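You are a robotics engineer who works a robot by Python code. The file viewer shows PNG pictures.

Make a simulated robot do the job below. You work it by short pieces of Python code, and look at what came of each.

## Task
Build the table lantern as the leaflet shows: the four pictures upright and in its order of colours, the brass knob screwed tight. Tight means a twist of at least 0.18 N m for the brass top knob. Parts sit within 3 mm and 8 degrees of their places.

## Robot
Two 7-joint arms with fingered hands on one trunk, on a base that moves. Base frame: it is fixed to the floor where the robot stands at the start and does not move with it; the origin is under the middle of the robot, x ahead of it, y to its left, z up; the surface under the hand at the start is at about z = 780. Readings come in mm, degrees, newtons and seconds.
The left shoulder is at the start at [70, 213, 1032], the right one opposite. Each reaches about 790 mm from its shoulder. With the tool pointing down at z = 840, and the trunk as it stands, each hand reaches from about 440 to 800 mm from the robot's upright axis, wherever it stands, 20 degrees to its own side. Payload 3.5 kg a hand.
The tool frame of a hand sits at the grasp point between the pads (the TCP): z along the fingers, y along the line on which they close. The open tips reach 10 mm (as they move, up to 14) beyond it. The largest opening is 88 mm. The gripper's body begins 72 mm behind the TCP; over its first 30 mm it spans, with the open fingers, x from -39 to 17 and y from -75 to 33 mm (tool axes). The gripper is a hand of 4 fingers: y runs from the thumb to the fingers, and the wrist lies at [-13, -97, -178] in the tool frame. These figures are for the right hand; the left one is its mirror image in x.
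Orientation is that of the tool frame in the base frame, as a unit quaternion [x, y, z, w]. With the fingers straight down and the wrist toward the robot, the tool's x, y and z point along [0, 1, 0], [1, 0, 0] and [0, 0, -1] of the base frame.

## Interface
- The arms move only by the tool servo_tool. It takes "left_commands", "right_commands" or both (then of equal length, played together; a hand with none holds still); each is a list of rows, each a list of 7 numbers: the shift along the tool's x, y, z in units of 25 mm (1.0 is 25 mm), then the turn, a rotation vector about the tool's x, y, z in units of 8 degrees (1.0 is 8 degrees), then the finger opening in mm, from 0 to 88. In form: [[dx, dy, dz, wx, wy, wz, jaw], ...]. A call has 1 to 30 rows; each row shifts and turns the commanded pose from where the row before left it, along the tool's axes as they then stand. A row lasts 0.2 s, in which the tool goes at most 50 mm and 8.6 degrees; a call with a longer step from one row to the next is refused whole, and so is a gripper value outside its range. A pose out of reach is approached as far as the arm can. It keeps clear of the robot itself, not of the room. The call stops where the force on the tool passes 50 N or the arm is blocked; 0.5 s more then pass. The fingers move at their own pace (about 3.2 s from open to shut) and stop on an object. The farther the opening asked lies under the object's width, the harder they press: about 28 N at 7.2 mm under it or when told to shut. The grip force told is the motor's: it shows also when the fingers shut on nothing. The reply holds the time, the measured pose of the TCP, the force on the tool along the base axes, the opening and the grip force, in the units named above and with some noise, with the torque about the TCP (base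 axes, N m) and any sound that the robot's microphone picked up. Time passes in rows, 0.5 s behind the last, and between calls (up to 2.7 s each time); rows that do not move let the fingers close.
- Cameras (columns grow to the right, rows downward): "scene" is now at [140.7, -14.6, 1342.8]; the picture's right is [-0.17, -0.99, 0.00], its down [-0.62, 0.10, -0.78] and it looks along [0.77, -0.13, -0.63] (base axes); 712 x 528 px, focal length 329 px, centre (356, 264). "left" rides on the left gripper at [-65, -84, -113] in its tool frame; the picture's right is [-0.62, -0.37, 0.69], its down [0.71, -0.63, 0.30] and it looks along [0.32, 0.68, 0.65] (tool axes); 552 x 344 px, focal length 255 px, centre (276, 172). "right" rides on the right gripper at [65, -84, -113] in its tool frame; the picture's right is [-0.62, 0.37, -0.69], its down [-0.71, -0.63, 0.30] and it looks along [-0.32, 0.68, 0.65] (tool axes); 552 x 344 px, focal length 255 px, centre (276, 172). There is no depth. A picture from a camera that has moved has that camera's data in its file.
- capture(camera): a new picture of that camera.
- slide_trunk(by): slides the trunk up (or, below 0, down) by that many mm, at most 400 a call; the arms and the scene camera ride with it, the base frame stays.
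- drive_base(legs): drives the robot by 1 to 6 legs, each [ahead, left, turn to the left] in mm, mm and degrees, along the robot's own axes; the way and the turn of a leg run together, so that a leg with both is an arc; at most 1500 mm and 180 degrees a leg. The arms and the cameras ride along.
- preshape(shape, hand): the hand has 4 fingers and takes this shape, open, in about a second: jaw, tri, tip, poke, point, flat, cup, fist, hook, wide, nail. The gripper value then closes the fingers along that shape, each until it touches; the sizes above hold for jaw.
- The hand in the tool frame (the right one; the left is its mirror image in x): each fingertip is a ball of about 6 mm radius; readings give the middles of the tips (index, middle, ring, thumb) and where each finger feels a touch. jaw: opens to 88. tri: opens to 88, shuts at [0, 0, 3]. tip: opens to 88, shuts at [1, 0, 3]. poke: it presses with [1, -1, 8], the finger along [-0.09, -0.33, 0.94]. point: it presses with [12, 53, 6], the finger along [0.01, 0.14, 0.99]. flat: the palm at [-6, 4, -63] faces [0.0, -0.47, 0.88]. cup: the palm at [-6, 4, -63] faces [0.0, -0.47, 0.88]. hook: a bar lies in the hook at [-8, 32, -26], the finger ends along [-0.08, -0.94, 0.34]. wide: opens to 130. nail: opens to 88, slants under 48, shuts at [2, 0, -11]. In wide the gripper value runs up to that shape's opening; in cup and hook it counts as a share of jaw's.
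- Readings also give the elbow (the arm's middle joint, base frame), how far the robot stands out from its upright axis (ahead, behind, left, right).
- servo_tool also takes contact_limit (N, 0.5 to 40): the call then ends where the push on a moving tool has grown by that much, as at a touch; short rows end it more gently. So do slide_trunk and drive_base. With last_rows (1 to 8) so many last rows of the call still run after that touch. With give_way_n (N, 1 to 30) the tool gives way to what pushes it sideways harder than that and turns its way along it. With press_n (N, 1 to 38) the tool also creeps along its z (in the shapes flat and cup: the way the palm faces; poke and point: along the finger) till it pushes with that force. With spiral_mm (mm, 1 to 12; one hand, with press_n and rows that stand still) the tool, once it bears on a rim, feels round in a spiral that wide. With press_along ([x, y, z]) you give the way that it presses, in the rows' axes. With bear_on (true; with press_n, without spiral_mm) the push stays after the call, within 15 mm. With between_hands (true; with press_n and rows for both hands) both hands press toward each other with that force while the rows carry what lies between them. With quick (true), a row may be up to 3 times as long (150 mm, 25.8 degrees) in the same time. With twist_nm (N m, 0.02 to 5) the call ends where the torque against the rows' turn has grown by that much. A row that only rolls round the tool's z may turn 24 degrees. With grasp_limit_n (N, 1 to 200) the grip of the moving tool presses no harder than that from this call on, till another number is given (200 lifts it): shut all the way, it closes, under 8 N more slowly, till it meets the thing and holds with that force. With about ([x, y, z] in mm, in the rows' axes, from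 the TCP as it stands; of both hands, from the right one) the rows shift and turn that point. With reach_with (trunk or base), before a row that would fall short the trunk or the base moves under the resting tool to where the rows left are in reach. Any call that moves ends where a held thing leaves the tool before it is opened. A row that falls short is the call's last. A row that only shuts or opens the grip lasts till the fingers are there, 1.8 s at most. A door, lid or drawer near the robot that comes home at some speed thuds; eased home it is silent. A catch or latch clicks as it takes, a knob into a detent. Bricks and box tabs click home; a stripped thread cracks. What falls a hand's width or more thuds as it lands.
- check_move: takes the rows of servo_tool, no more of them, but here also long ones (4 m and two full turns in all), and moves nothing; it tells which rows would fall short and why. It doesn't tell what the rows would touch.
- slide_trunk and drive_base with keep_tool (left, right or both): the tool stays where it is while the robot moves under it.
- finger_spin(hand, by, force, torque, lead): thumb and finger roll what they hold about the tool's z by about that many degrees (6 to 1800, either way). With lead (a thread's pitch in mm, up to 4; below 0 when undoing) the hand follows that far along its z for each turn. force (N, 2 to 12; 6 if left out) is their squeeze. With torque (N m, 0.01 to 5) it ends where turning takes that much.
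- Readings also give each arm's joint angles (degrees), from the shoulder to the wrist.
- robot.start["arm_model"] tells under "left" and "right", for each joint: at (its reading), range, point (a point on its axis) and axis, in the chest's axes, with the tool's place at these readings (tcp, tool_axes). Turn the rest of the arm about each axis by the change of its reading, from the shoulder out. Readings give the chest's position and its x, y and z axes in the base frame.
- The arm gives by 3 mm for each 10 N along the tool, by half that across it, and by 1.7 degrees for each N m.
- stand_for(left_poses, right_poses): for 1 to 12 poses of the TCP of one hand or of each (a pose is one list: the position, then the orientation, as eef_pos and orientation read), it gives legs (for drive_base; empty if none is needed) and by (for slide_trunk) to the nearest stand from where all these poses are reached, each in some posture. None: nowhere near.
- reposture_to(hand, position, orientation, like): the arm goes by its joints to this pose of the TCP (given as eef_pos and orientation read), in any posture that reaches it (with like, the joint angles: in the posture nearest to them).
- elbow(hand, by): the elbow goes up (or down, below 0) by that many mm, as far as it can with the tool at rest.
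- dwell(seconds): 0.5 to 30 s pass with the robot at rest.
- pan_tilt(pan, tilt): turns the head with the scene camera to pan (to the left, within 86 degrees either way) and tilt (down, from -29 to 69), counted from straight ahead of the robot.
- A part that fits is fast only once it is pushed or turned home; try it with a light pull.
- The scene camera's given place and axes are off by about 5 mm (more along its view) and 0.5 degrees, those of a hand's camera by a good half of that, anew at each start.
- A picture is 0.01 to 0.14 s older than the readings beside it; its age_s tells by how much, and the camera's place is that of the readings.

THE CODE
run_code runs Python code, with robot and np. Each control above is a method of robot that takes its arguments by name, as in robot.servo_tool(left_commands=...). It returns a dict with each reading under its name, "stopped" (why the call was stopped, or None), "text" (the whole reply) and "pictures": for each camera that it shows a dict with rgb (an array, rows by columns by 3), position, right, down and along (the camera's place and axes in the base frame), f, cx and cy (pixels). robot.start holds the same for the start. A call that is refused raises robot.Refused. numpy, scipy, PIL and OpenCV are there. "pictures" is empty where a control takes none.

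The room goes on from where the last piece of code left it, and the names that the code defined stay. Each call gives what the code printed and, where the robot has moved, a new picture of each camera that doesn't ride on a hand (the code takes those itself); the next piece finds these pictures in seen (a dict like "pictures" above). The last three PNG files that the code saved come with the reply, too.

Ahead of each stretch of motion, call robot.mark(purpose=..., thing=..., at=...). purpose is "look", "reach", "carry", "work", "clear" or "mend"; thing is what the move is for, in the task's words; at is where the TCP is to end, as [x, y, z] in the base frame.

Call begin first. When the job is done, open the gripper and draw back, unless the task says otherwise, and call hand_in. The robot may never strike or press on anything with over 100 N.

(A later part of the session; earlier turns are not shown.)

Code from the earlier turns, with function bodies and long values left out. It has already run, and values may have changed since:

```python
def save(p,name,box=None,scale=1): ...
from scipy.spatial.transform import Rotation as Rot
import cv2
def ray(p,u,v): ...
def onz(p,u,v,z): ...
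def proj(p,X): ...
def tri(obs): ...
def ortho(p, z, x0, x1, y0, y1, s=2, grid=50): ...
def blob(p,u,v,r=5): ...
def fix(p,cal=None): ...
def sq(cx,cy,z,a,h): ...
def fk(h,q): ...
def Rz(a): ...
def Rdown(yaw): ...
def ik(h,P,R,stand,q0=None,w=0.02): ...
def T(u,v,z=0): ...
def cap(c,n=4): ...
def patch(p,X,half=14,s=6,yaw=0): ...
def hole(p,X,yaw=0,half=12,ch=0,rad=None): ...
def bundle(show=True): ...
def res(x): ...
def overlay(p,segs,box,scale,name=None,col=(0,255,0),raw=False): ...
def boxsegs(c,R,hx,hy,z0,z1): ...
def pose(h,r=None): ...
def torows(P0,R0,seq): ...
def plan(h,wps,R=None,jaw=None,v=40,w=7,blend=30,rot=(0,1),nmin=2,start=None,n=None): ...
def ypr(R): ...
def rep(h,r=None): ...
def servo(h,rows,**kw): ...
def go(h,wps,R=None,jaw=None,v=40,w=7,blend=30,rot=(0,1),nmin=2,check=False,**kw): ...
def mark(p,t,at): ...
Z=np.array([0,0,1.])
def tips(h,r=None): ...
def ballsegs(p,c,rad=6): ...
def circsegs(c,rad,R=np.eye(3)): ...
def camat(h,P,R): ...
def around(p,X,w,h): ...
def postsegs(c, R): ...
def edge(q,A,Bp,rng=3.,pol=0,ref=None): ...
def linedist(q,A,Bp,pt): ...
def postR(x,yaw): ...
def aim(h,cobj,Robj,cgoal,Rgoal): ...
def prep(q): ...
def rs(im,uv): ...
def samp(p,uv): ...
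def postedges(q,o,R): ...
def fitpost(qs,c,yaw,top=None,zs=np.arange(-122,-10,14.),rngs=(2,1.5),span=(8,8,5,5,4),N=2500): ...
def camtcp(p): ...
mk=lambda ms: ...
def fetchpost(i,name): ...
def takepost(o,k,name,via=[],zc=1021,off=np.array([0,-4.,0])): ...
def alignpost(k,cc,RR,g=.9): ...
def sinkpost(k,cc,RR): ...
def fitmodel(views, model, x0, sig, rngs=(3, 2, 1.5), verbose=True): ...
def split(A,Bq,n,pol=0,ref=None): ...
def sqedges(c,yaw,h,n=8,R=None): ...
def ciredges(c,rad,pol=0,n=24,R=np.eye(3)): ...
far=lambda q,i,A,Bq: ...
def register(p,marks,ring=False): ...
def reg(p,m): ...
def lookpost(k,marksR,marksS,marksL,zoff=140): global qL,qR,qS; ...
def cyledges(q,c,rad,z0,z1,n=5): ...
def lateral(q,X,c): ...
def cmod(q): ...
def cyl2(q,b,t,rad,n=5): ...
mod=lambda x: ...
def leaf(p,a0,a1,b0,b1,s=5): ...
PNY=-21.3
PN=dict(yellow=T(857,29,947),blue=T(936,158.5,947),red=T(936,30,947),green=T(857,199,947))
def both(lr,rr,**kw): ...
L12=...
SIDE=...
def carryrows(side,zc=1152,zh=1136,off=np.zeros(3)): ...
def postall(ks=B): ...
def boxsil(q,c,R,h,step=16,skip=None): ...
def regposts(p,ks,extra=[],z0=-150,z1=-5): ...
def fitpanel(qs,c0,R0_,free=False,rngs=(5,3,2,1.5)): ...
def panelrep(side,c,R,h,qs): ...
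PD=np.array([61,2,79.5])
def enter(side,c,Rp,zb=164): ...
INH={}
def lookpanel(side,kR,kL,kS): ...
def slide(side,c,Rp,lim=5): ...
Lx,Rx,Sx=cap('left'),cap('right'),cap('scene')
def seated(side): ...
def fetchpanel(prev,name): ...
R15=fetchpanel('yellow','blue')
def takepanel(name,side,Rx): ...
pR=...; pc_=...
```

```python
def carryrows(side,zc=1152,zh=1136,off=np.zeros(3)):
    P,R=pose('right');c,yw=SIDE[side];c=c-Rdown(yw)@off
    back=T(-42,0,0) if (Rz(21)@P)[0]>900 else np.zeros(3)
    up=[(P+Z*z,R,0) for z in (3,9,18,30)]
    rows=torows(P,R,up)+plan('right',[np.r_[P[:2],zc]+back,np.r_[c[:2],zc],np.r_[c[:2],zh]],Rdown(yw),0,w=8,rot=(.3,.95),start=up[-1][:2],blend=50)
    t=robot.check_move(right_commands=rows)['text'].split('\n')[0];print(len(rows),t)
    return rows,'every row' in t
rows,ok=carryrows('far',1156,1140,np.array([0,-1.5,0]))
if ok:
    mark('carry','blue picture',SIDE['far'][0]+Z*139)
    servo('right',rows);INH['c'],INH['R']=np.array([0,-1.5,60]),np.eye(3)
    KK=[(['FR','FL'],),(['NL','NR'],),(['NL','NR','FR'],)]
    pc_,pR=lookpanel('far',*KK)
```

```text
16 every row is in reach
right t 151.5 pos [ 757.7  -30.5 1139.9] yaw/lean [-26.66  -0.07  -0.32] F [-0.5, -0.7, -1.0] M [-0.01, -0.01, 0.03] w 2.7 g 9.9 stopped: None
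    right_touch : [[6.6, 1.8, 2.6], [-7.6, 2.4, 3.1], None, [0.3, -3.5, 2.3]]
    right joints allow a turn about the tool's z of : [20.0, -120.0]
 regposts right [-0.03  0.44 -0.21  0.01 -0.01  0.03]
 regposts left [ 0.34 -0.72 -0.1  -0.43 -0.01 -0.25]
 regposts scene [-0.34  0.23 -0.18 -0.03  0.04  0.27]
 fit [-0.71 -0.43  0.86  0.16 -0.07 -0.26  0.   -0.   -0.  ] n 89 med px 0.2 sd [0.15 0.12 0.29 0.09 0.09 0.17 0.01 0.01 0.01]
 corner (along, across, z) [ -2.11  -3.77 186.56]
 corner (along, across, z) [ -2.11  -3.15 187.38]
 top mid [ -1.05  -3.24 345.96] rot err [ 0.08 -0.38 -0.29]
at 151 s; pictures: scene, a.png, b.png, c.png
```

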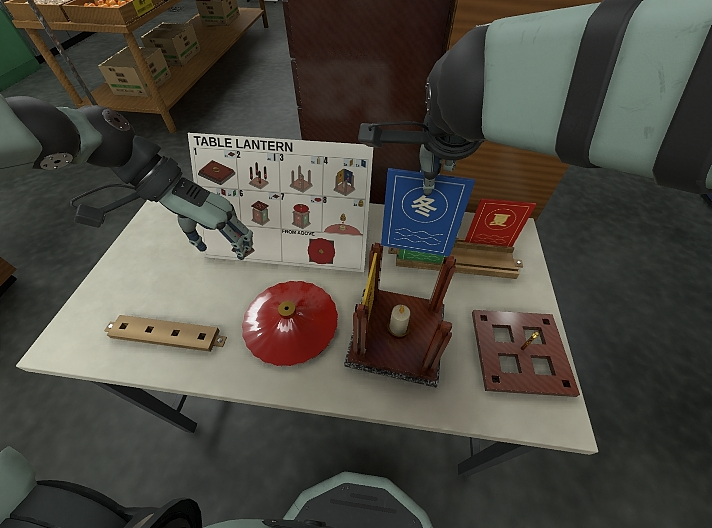

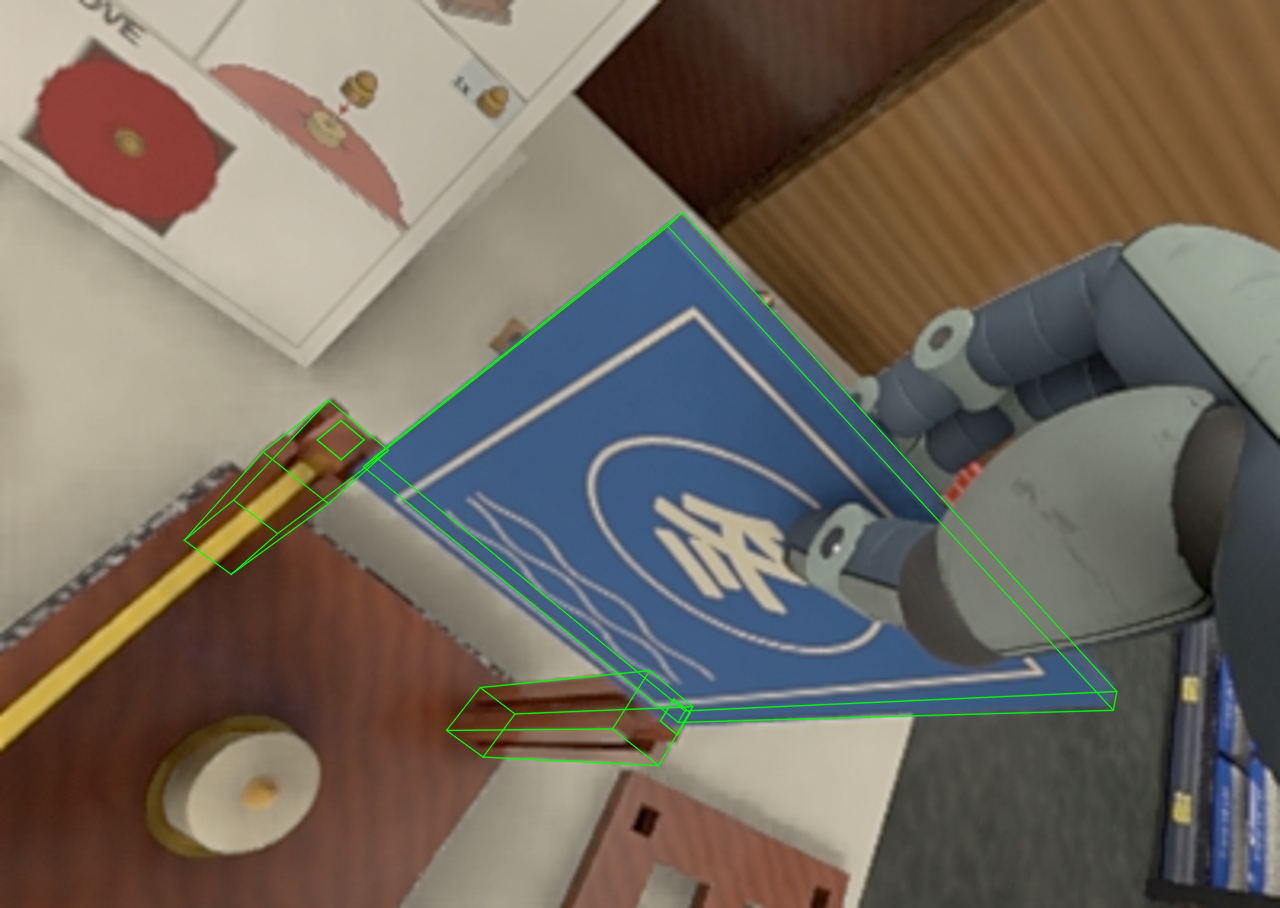

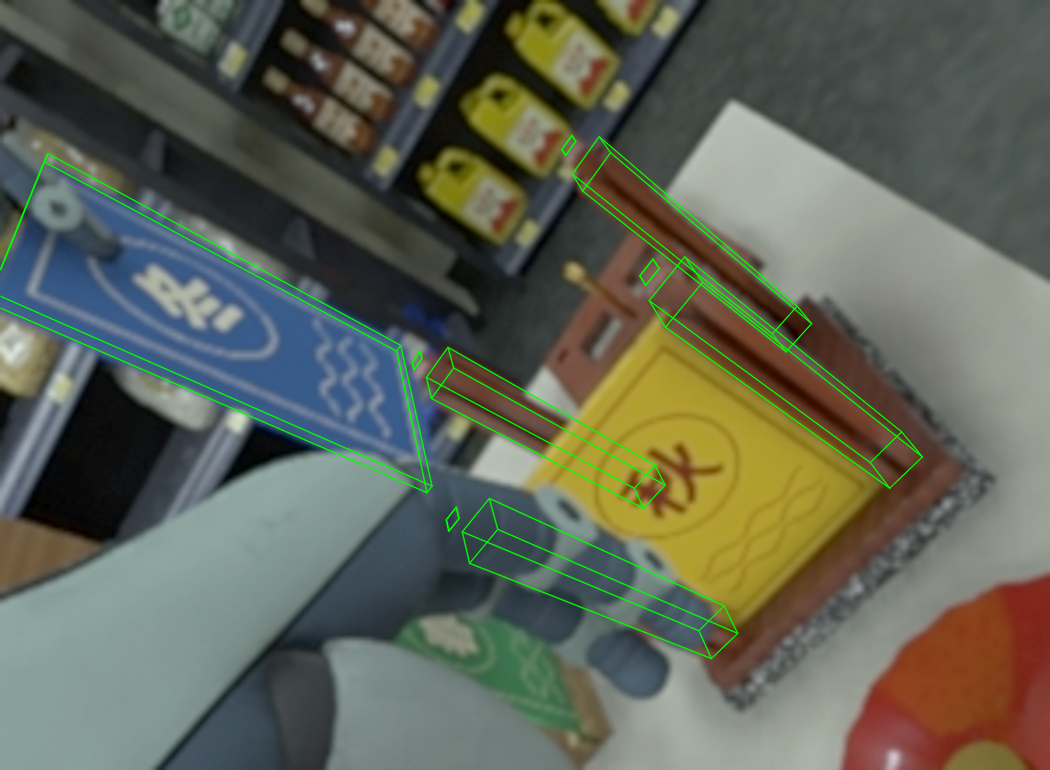

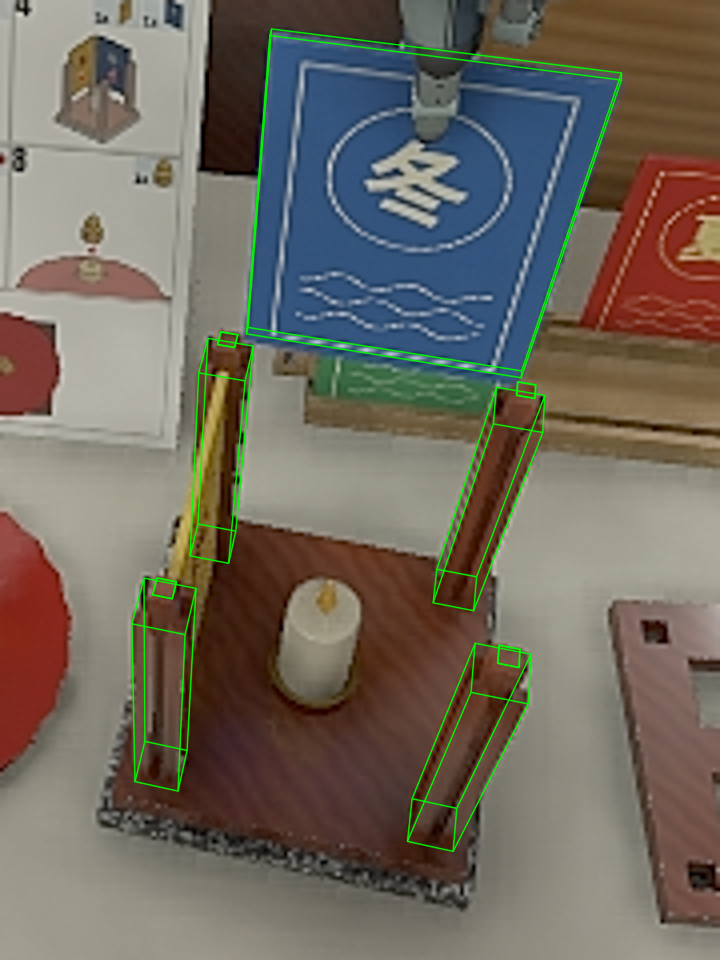

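```python
def panelimg(q,c,Rp):
    im=q['rgb'].astype(np.float32)+6;ch=im/im.sum(2,keepdims=True)
    pts=np.array([c+Rp@[a,0,b] for a in np.linspace(-45,45,9) for b in np.linspace(-20,60,9)]);ref=np.median(rs(ch,proj(q,pts)[None])[0],0)
    col=np.median(rs(im,proj(q,pts)[None])[0],0)
    d=np.linalg.norm(ch-ref,axis=2)/np.linalg.norm(ref-1/3);lum=np.abs(np.log(im.sum(2)/col.sum()))
    s=np.clip(1.2-1.2*d-np.clip(lum-.45,0,None)*1.5,0,1).astype(np.float32)
    s=cv2.morphologyEx(s,cv2.MORPH_CLOSE,cv2.getStructuringElement(cv2.MORPH_ELLIPSE,(7,7)))
    q2=dict(q);q2['im']=np.repeat(s[...,None],3,2)*120;return q2
def fitpanel(qs,c0,R0_,free=False,rngs=(7,4,2,1.5)):
    qs=[panelimg(q,c0,R0_) for q in qs]
    EL=[boxsil(q,c0,R0_,PD) for q in qs];own=np.concatenate([[j]*len(e) for j,e in enumerate(EL)]);EE=sum(EL,[])
    def st(x): return c0+x[:3],R0_@Rot.from_rotvec(np.radians(x[3:6])).as_matrix(),PD
    def mod(x):
        c,R,h=st(x);return [(c+R@(a*h),c+R@(b*h),-1,R@(np.trunc(a)*[1,0,1])) for a,b in EE]
    x=fitmodel([(q,(lambda j:lambda q_,i,A,Bq:own[i]==j)(j)) for j,q in enumerate(qs)],mod,np.zeros(6),[4,4,4,3,3,4],rngs=rngs)
    return st(x)
ROOF=np.array([788.54,220.98,838.66])
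qLref=regposts(L12,['NL','NR','FR'],ciredges(ROOF,16,-1)*3)
def like(p,ref,box):
    g=lambda a:cv2.GaussianBlur(a['rgb'][box[1]:box[3],box[0]:box[2]].astype(np.float32).mean(2),(0,0),1)
    _,Wm=cv2.findTransformECC(g(ref),g(p),np.eye(2,3,dtype=np.float32),cv2.MOTION_TRANSLATION)
    q={k:v for k,v in ref.items() if k not in('im','gx','gy')};q['rgb']=p['rgb'];q['cx']=ref['cx']+Wm[0,2];q['cy']=ref['cy']+Wm[1,2];print(' shift',p['cam'],Wm[:,2]);return prep(q)
def lookpanel(side,kR,useL,kS):
    Lx,Rx,Sx=cap('left'),cap('right'),cap('scene');P,R=pose('right')
    qs=[regposts(Rx,*kR)]+([like(Lx,qLref,(300,110,480,320))] if useL else [])+([regposts(Sx,*kS)] if kS else [])
    c,Rp,h=fitpanel(qs,P+R@INH['c'],R@INH['R']);panelrep(side,c,Rp,h,qs);return c,Rp
pc_,pR=lookpanel('far',*KK)
```

```text
regposts left [ 1.52  0.04  0.42 -0.01  0.02 -0.  ]
 regposts right [-0.02  0.47 -0.21  0.01 -0.01  0.03]
 shift left [ 0.3  -0.59]
 regposts scene [-0.38  0.18 -0.14 -0.03  0.05  0.29]
 fit [-1.28 -0.21 -0.3   1.52  0.11 -1.07] n 84 med px 0.2 sd [0.11 0.1  0.24 0.08 0.09 0.14]
 corner (along, across, z) [ -1.96  -7.14 185.62]
 corner (along, across, z) [ -1.93  -4.8  186.03]
 top mid [ -1.33  -1.96 344.77] rot err [ 1.45 -0.21 -1.1 ]
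at 151 s; pictures: a.png, b.png, c.png
```

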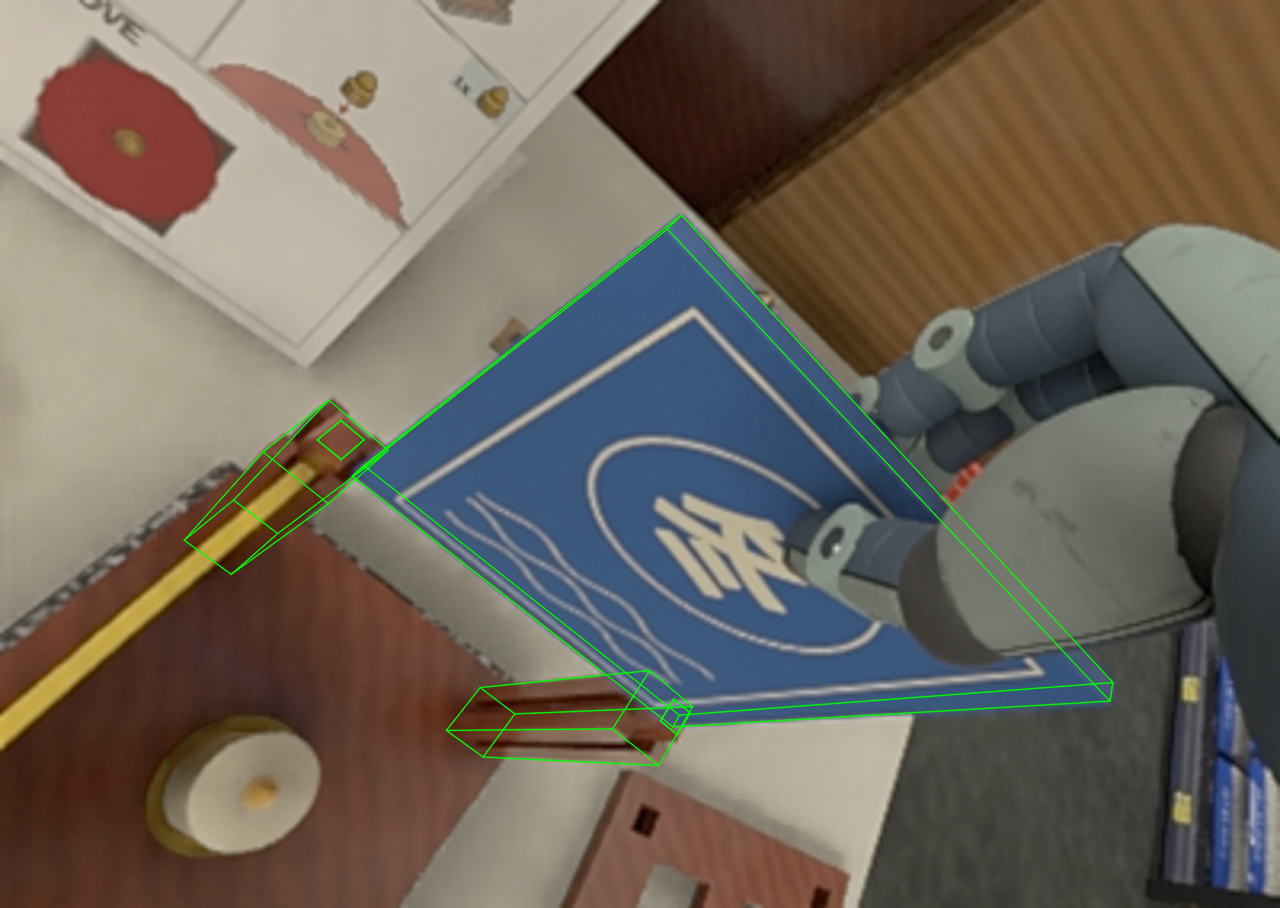

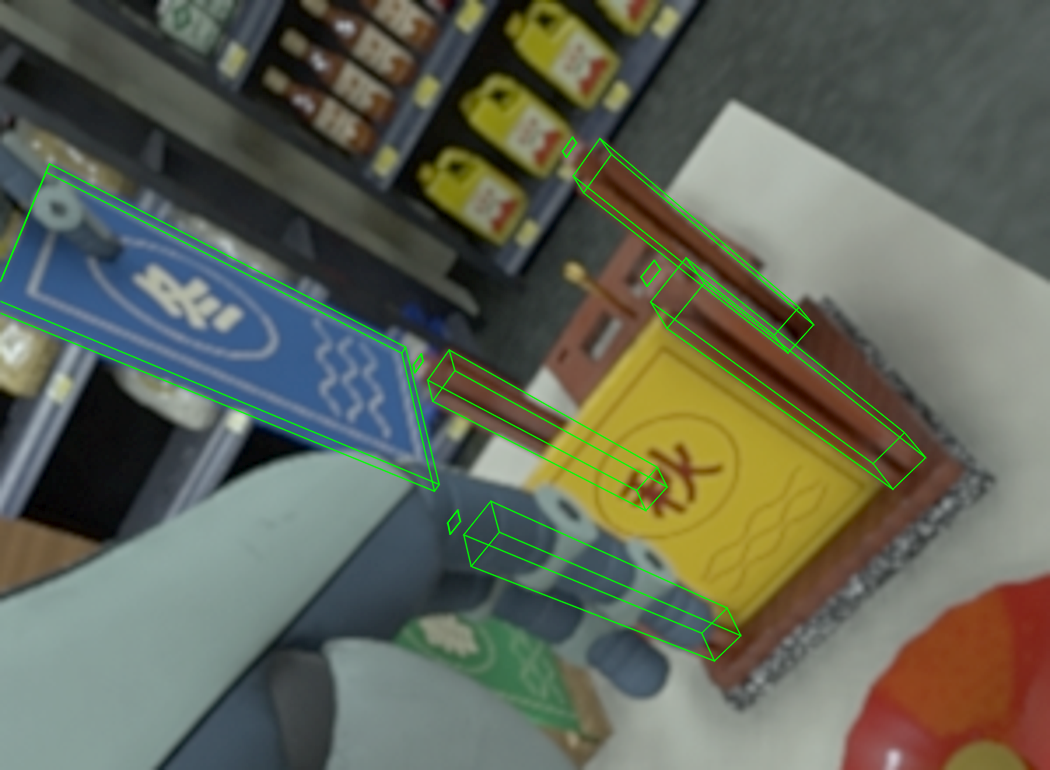

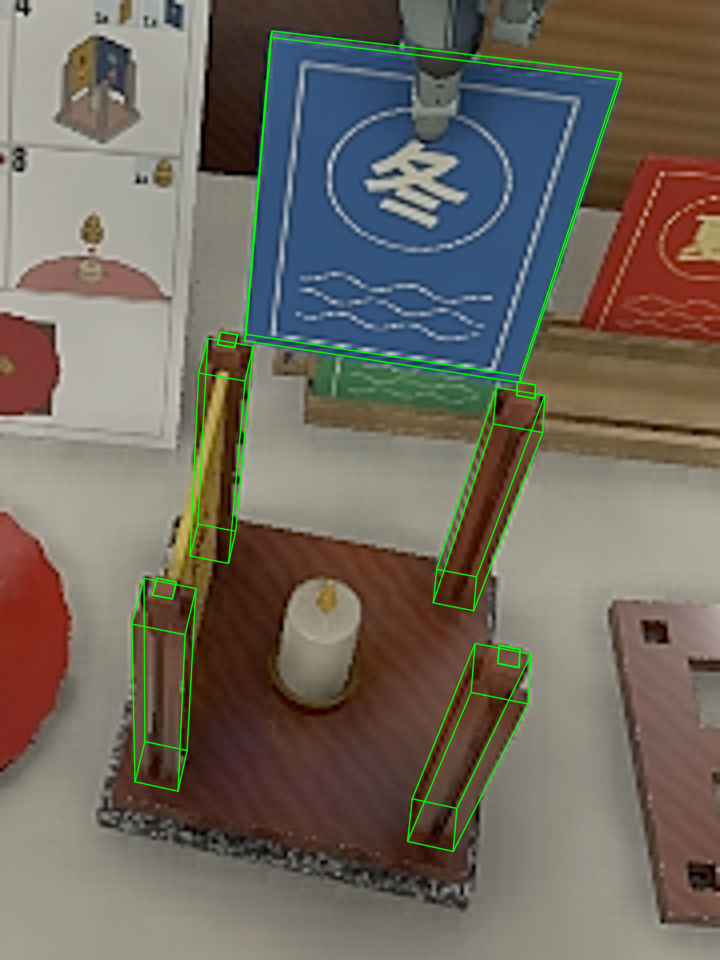

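```python
def errs(side,c,Rp):
    m,yw=SIDE[side];Rg=Rdown(yw)
    return np.array([(Rg.T@(c+Rp@[s_*61,0,PD[2]]-m)-[s_*61,0,0])*[1,1,-1] for s_ in (1,-1)])
def insert(side,c,Rp):
    r=enter(side,c,Rp)
    c,Rp=lookpanel(side,*KK);e=errs(side,c,Rp)
    if r['stopped'] or np.abs(e[:,0]).max()>2.5 or np.abs(e[:,1]).max()>3.5 or abs(e[0,1]-e[1,1])>3.5: print('held back');return c,Rp
    r=slide(side,c,Rp)
    Lx,Rx,Sx=cap('left'),cap('right'),cap('scene')
    overlay(Rx,seated(side),(0,0,552,344),2.3,'a.png');overlay(Lx,seated(side),(180,20,380,220),4,'b.png');overlay(Sx,seated(side),(320,180,540,400),4,'c.png')
    return c,Rp
pc_,pR=insert('far',pc_,pR)
```

```text
right t 153.0 pos [ 761.1  -30.8 1116.8] yaw/lean [-27.64   1.59  -0.64] F [-0.1, 0.0, -0.6] M [-0.01, 0.0, -0.02] w 2.7 g 10.0 stopped: None
    right_touch : [[7.0, 2.4, 2.7], [-7.7, 2.5, 2.8], None, [0.1, -2.4, 2.4]]
    right joints allow a turn about the tool's z of : [20.0, -120.0]
 regposts right [ 0.32  1.27  0.07 -0.05 -0.01 -0.05]
 shift left [ 0.11 -0.45]
 regposts scene [-0.21  0.3  -0.23 -0.04  0.02  0.3 ]
 fit [-0.33 -0.39 -0.24  0.1  -0.17  0.38] n 83 med px 0.2 sd [0.14 0.12 0.23 0.08 0.11 0.16]
 corner (along, across, z) [ -0.23   1.2  162.5 ]
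 corner (along, across, z) [ -0.23   0.65 162.31]
 top mid [ -0.48   0.66 321.4 ] rot err [-0.09  0.09  0.26]
right t 160.8 pos [761.5 -28.9 953.5] yaw/lean [-27.9    1.65  -0.74] F [-0.1, 0.6, 1.1] M [-0.02, -0.03, 0.01] w 2.8 g 10.3 stopped: stopped in row 29 (right hand): the force on the tool changed by as much as was asked; the commanded pose now lies on the row's line, as far along as the tool got
    right_touch : [[7.0, 2.9, 3.7], [-6.6, 2.2, 3.6], None, [0.8, -3.1, 2.3]]
    right joints allow a turn about the tool's z of : [20.0, -260.0]
    stopped in row 29 (right hand) : the force on the tool changed by as much as was asked; the commanded pose now lies on the row's line, as far along as the tool got
at 161 s; pictures: scene, a.png, b.png, c.png
```

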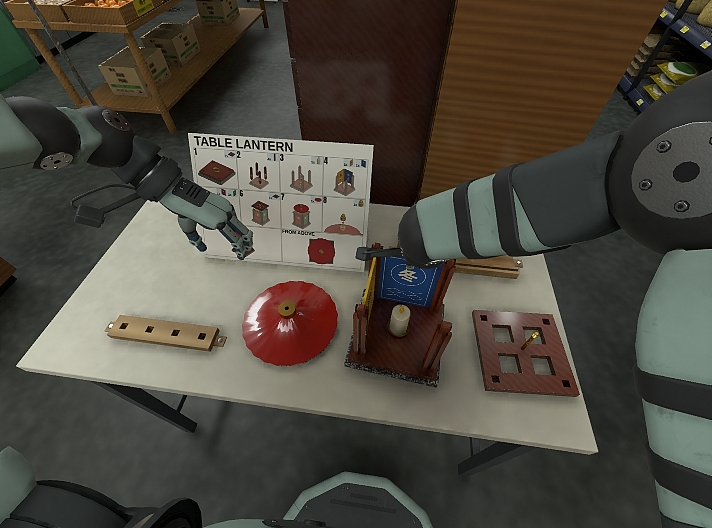

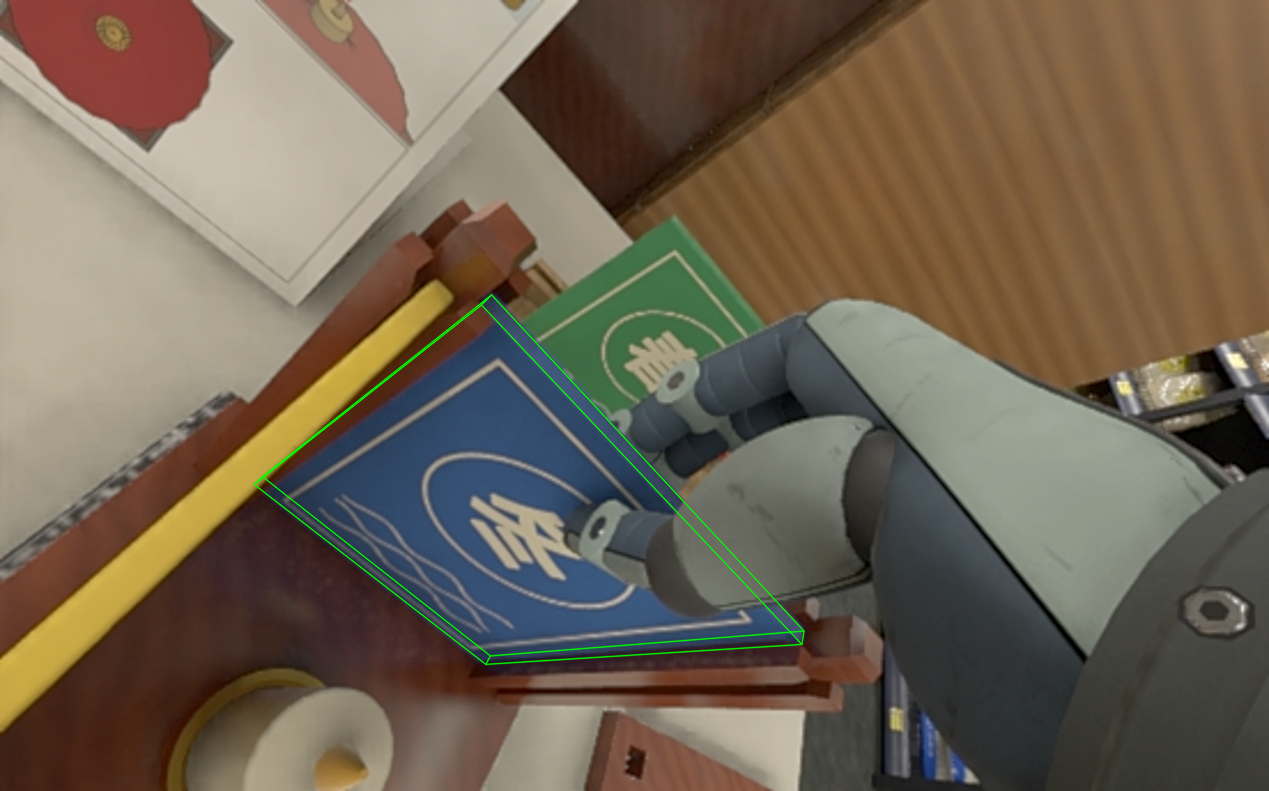

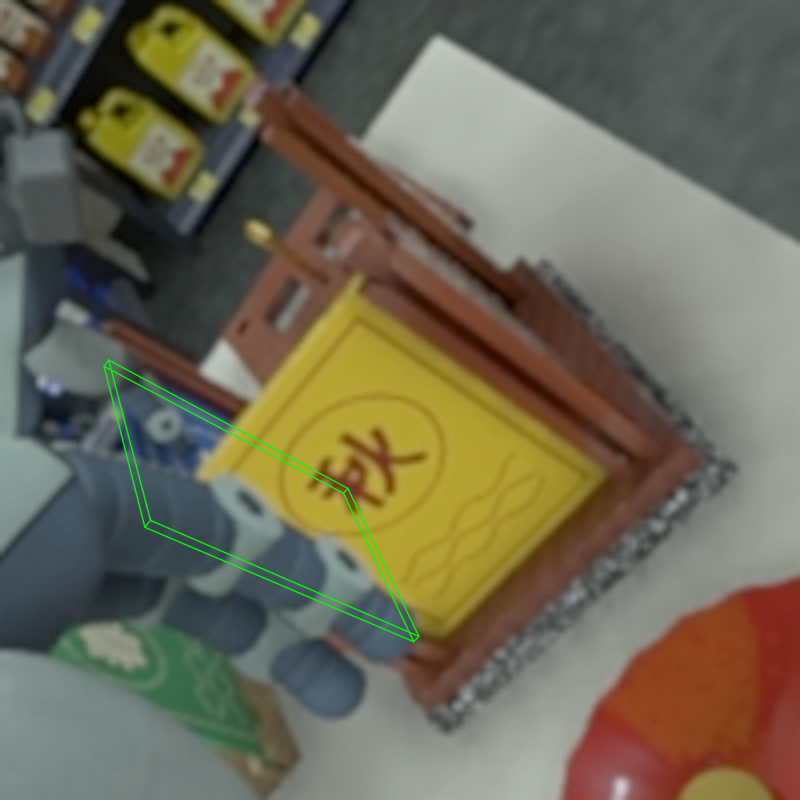

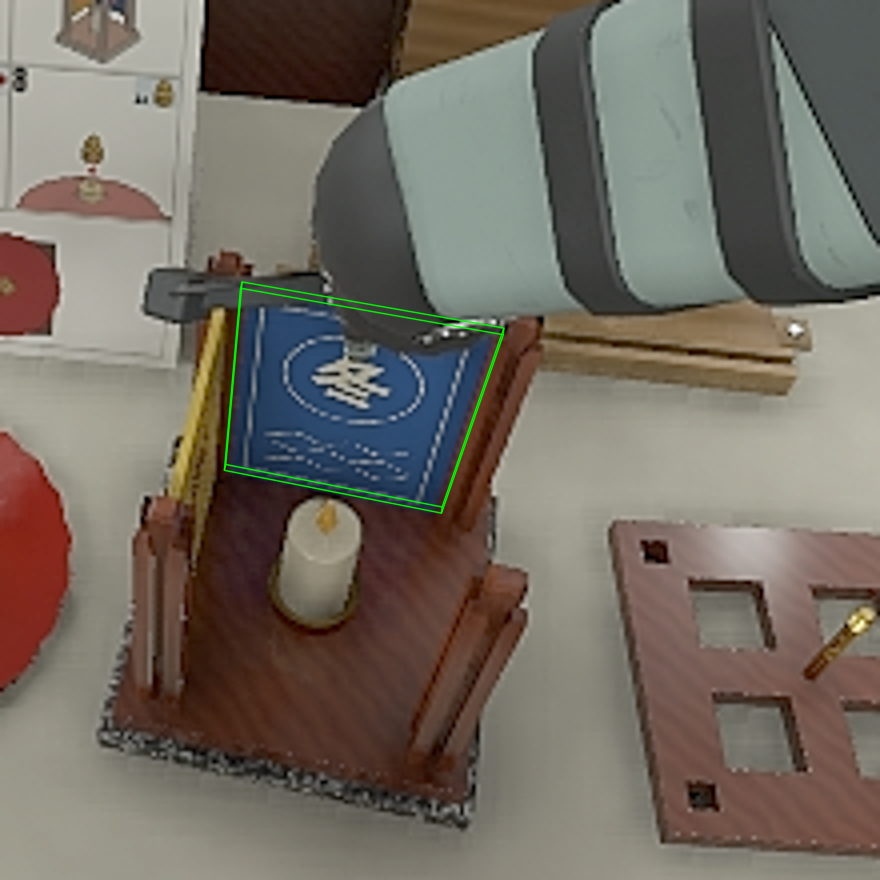

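```python
R16=fetchpanel('blue','red')
if R16 is not None:
    S16=cap('scene');save(S16,'c.png',(370,170,570,290),6)
    c_,R_,h_=fitpanel([prep(fix(R16))],PN['red']+T(-1,0,-79.5),Rdown(PNY));print(c_-R_[:,2]*79.5-PN['red'])
```

```text
right t 162.3 pos [760.3 -29.7 952.2] yaw/lean [-27.74   1.59  -0.64] F [-0.4, -0.4, 0.4] M [-0.02, 0.0, -0.02] w 26.5 g 0.2 stopped: None
    left_mean force : [0.0, 0.18, 0.03]
    right_mean force : [0.04, -0.17, 0.55]
    right joints allow a turn about the tool's z of : [20.0, -260.0]
every row is in reach
right t 166.1 pos [ 883.8 -308.2  973.1] yaw/lean [-21.44   0.09   0.06] F [-0.3, -0.1, -1.0] M [0.0, -0.01, 0.02] w 27.0 g 0.0 stopped: None
    right joints allow a turn about the tool's z of : [30.0, -10.0]
[-0.89  2.82  1.29]
 fit [-0.16 -0.92 -0.01 -1.05 -0.13  0.09] n 30 med px 0.03 sd [0.2  0.14 0.6  0.07 0.11 0.17]
[-2.39  0.14 -0.02]
at 166 s; pictures: scene, a.png, c.png
```

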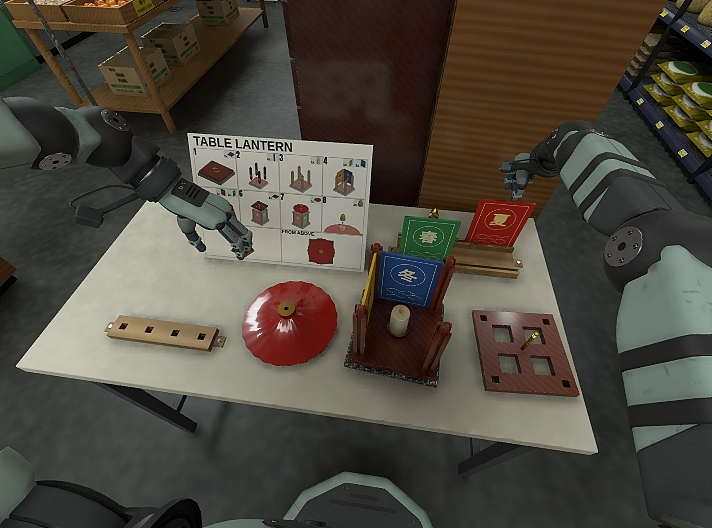

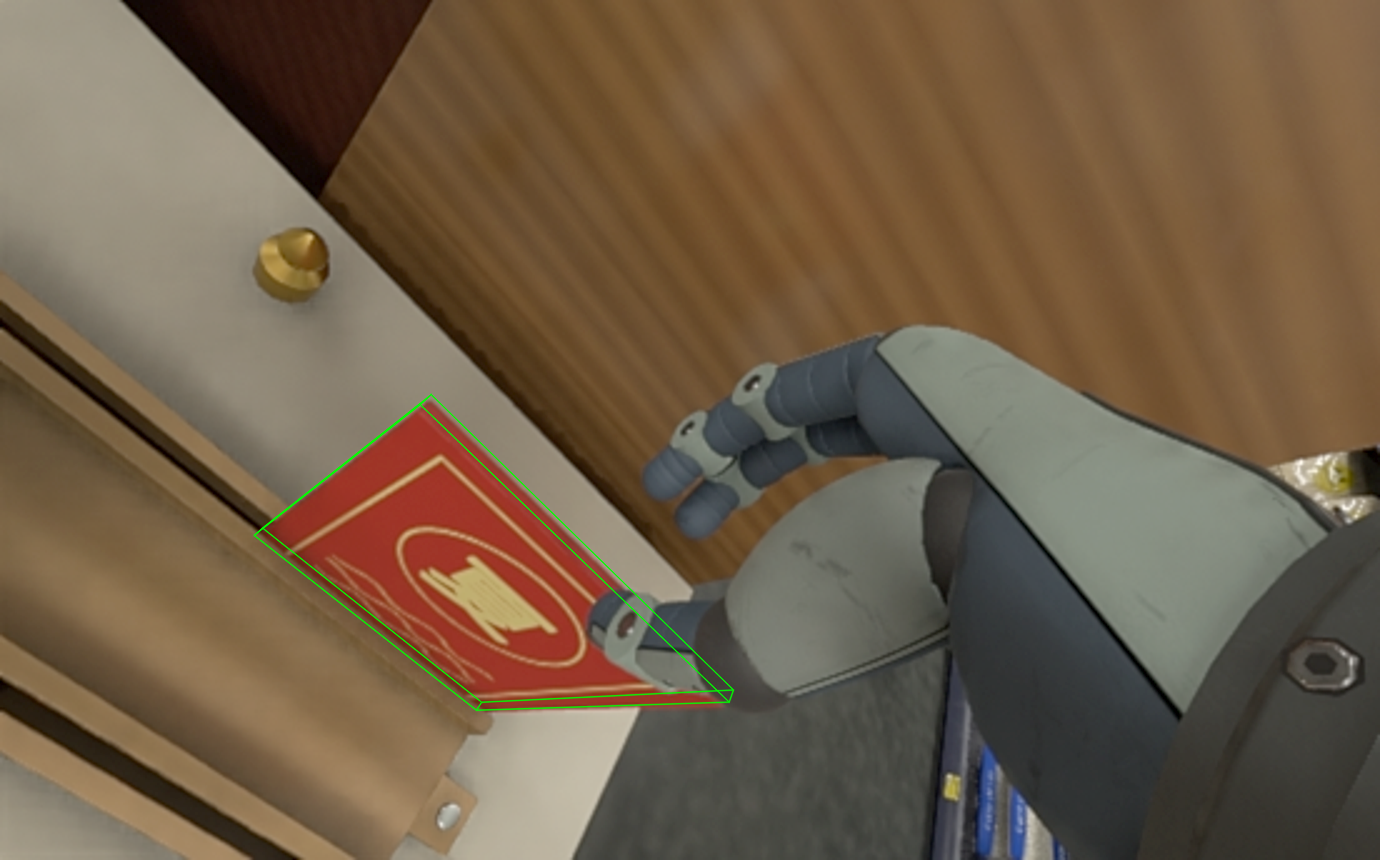

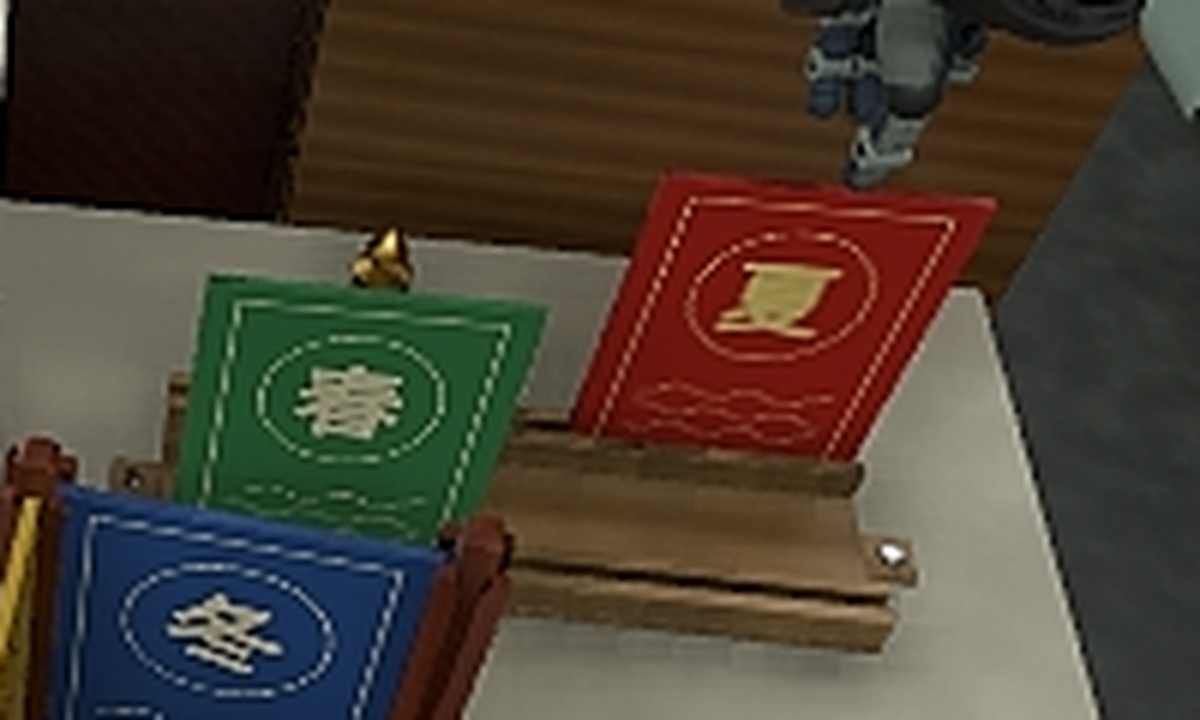

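```python
PN['red']=PN['red']+[-1,0,0]
if takepanel('red','near',R16):
    KK=[(['NR','NL'],),True,(['NL','NR'],)]
    pc_,pR=lookpanel('near',*KK)
```

```text
right t 169.1 pos [ 881.6 -308.   925.6] yaw/lean [-21.44   0.     0.  ] F [-0.2, 0.2, 0.0] M [0.01, -0.01, 0.0] w 0.6 g 9.8 stopped: None
    left_mean force : [-0.05, -0.19, -0.36]
    right_mean force : [0.42, -0.43, -0.38]
    right_touch : [[5.6, 0.8, 3.3], [-5.5, 1.0, 3.5], None, [-0.2, -3.7, 2.3]]
    right joints allow a turn about the tool's z of : [30.0, -10.0]
21 every row is in reach
right t 174.5 pos [ 639.3   29.4 1139. ] yaw/lean [-26.3   -0.1   -0.06] F [-0.5, -0.5, 0.1] M [0.01, -0.03, 0.03] w 0.0 g 9.9 stopped: None
    right_touch : [[8.4, 2.0, 2.9], [-5.3, 1.0, 3.3], None, [0.2, -3.6, 3.3]]
    right joints allow a turn about the tool's z of : [50.0, -230.0]
 regposts right [ 0.03  0.16 -0.04 -0.12  0.02  0.06]
 shift left [ 0.16 -0.51]
 regposts scene [-0.34  0.31 -0.23 -0.03 -0.02 -0.  ]
 fit [-3.06  1.12 -1.6   3.14  0.19  2.29] n 70 med px 0.29 sd [0.09 0.09 0.26 0.11 0.11 0.11]
 corner (along, across, z) [ -0.54  -5.39 183.77]
 corner (along, across, z) [ -0.47  -9.45 183.7 ]
 top mid [ -0.89   1.46 342.49] rot err [3.2  0.08 1.91]
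at 175 s; pictures: scene, a.png, b.png, c.png
```

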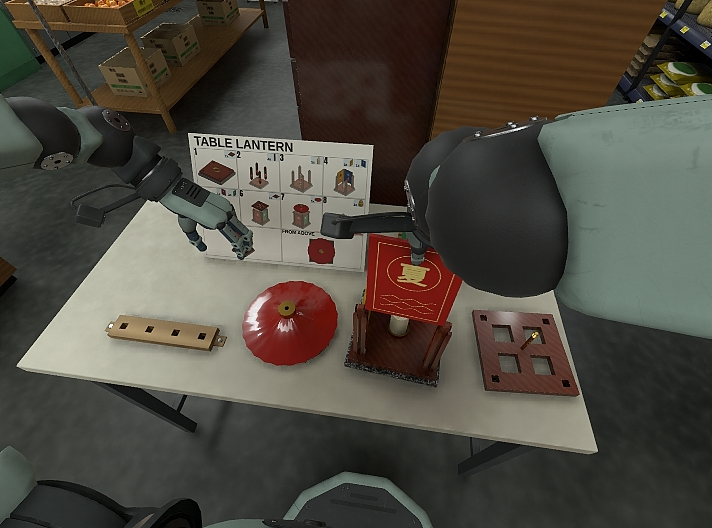

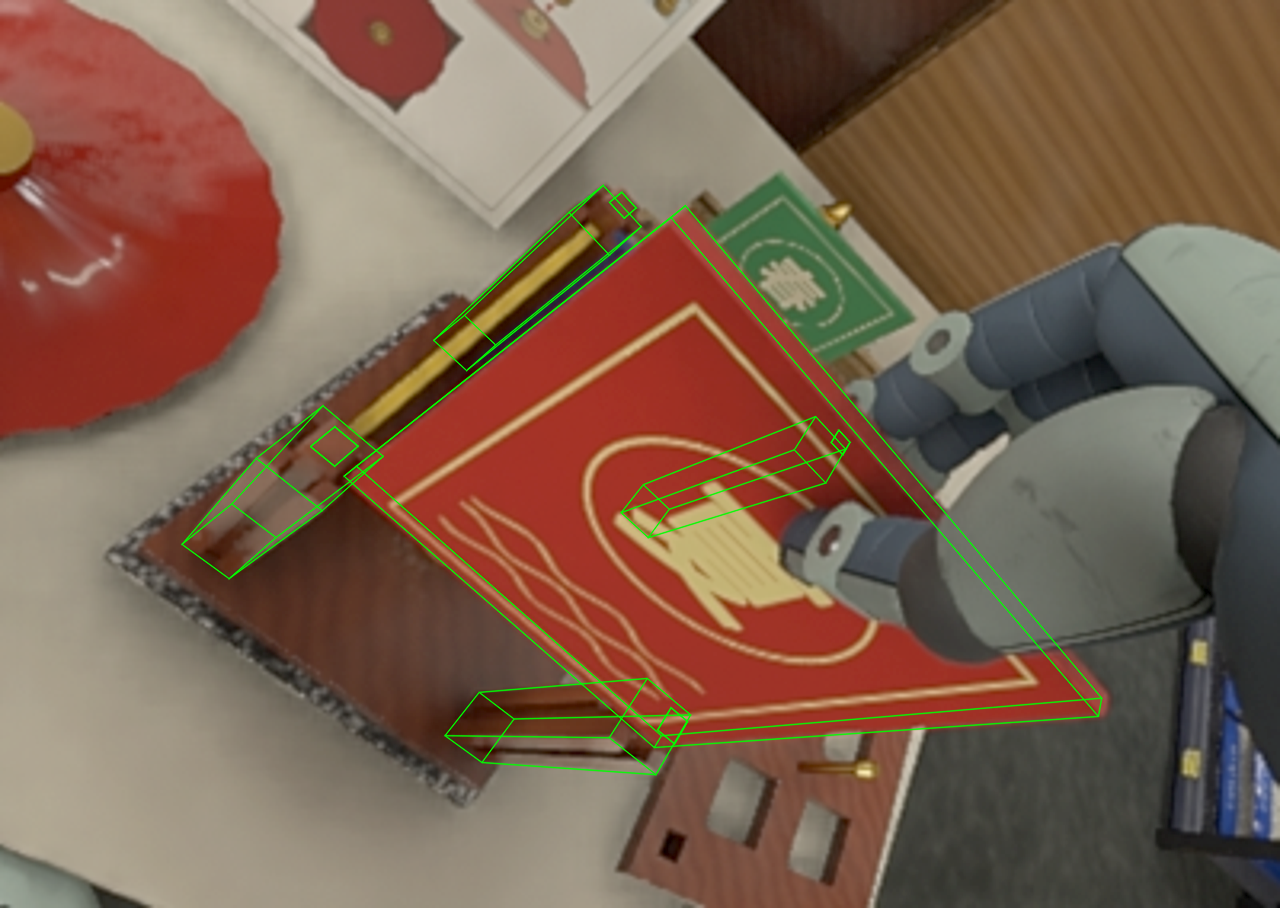

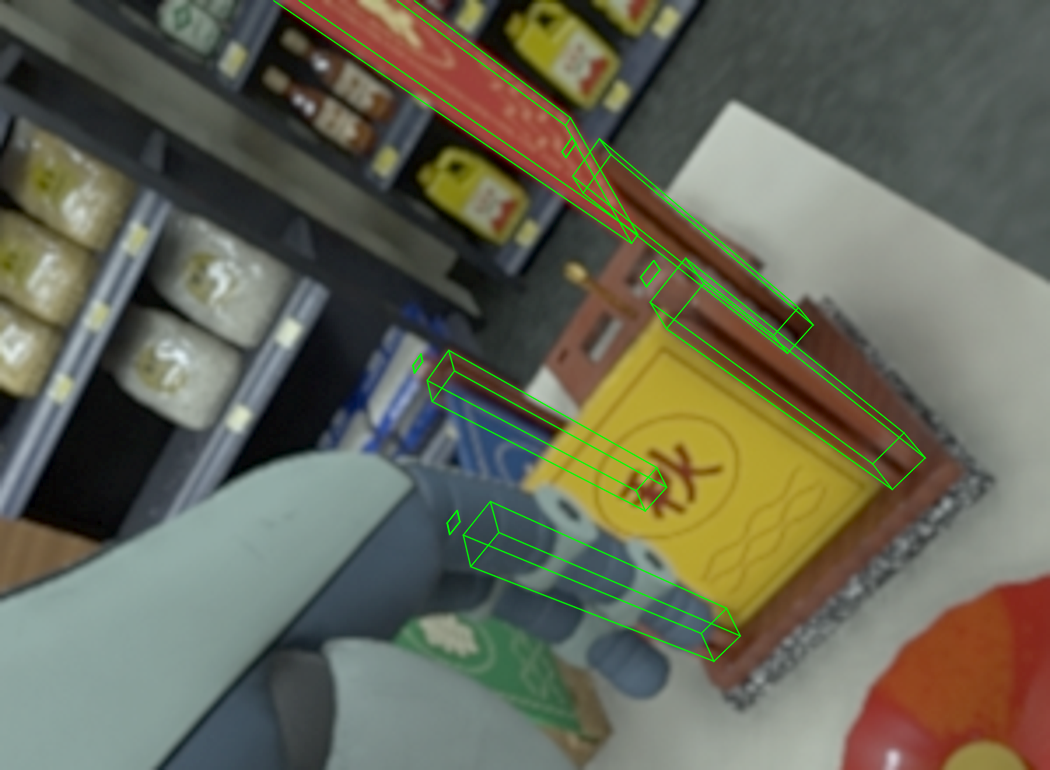

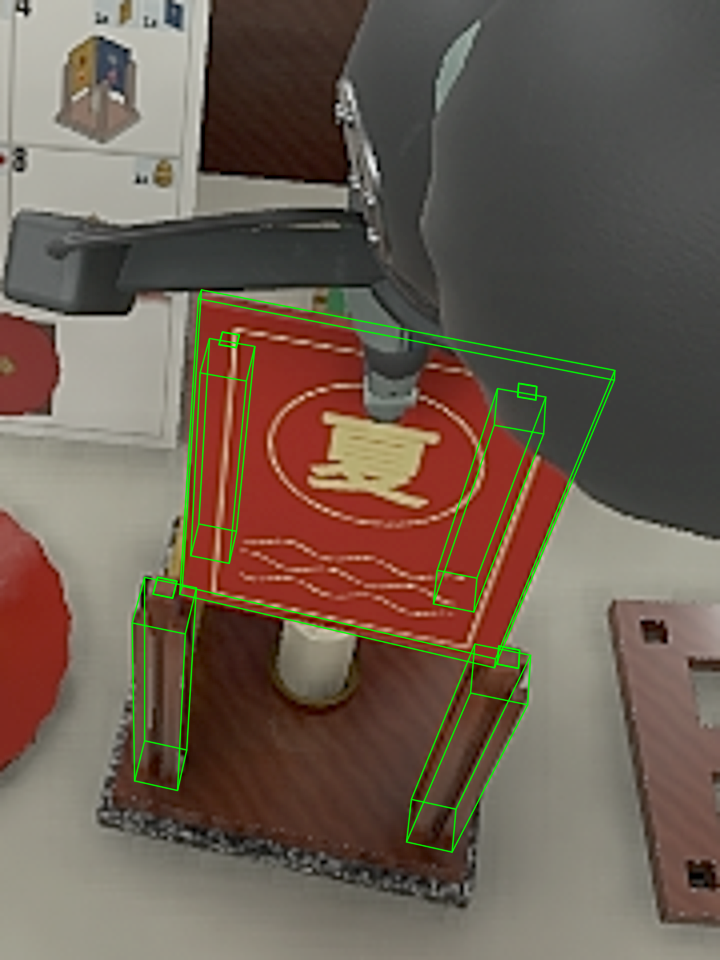

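```python
def reachok(side,c,Rp):
    m,yw=SIDE[side];P,R=pose('right');Pg,Rg=aim('right',c+Rp[:,2]*PD[2],Rp,m,Rdown(yw))
    t=robot.check_move(right_commands=torows(P,R,[(Pg+Z*z,Rg,0) for z in np.linspace(178,-7,28)]))['text'].split('\n')[0];print(t);return 'every row' in t
if reachok('near',pc_,pR): pc_,pR=insert('near',pc_,pR)
```

```text
every row is in reach
right t 176.3 pos [ 639.8   30.1 1119.7] yaw/lean [-24.49   2.8   -1.6 ] F [0.4, 0.0, -0.9] M [-0.05, 0.01, 0.0] w 0.2 g 10.1 stopped: None
    right_touch : [[8.2, 2.1, 2.3], [-6.4, 1.2, 2.2], None, [0.6, -3.8, 1.2]]
    right joints allow a turn about the tool's z of : [60.0, -210.0]
 regposts right [-0.31 -0.24 -0.22 -0.37  0.01  0.15]
 shift left [ 0.24 -0.52]
 regposts scene [-0.36  0.14 -0.11 -0.01 -0.   -0.03]
 fit [0.98 0.95 1.52 0.16 0.4  0.9 ] n 67 med px 0.26 sd [0.11 0.12 0.23 0.11 0.14 0.12]
 corner (along, across, z) [  1.71   2.1  166.05]
 corner (along, across, z) [  1.74  -0.03 165.27]
 top mid [  0.71   1.27 324.66] rot err [0.09 0.37 1.  ]
right t 184.2 pos [639.5  31.3 954. ] yaw/lean [-24.49   2.8   -1.6 ] F [0.5, 0.4, 1.5] M [0.02, 0.0, -0.04] w 0.0 g 10.1 stopped: stopped in row 30 (right hand): the force on the tool changed by as much as was asked; the commanded pose now lies on the row's line, as far along as the tool got
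    right_touch : [[8.6, 2.0, 2.8], [-6.9, 1.1, 4.3], None, [0.3, -2.5, 2.3]]
    right joints allow a turn about the tool's z of : [20.0, -200.0]
    stopped in row 30 (right hand) : the force on the tool changed by as much as was asked; the commanded pose now lies on the row's line, as far along as the tool got
at 184 s; pictures: scene, a.png, b.png, c.png
```

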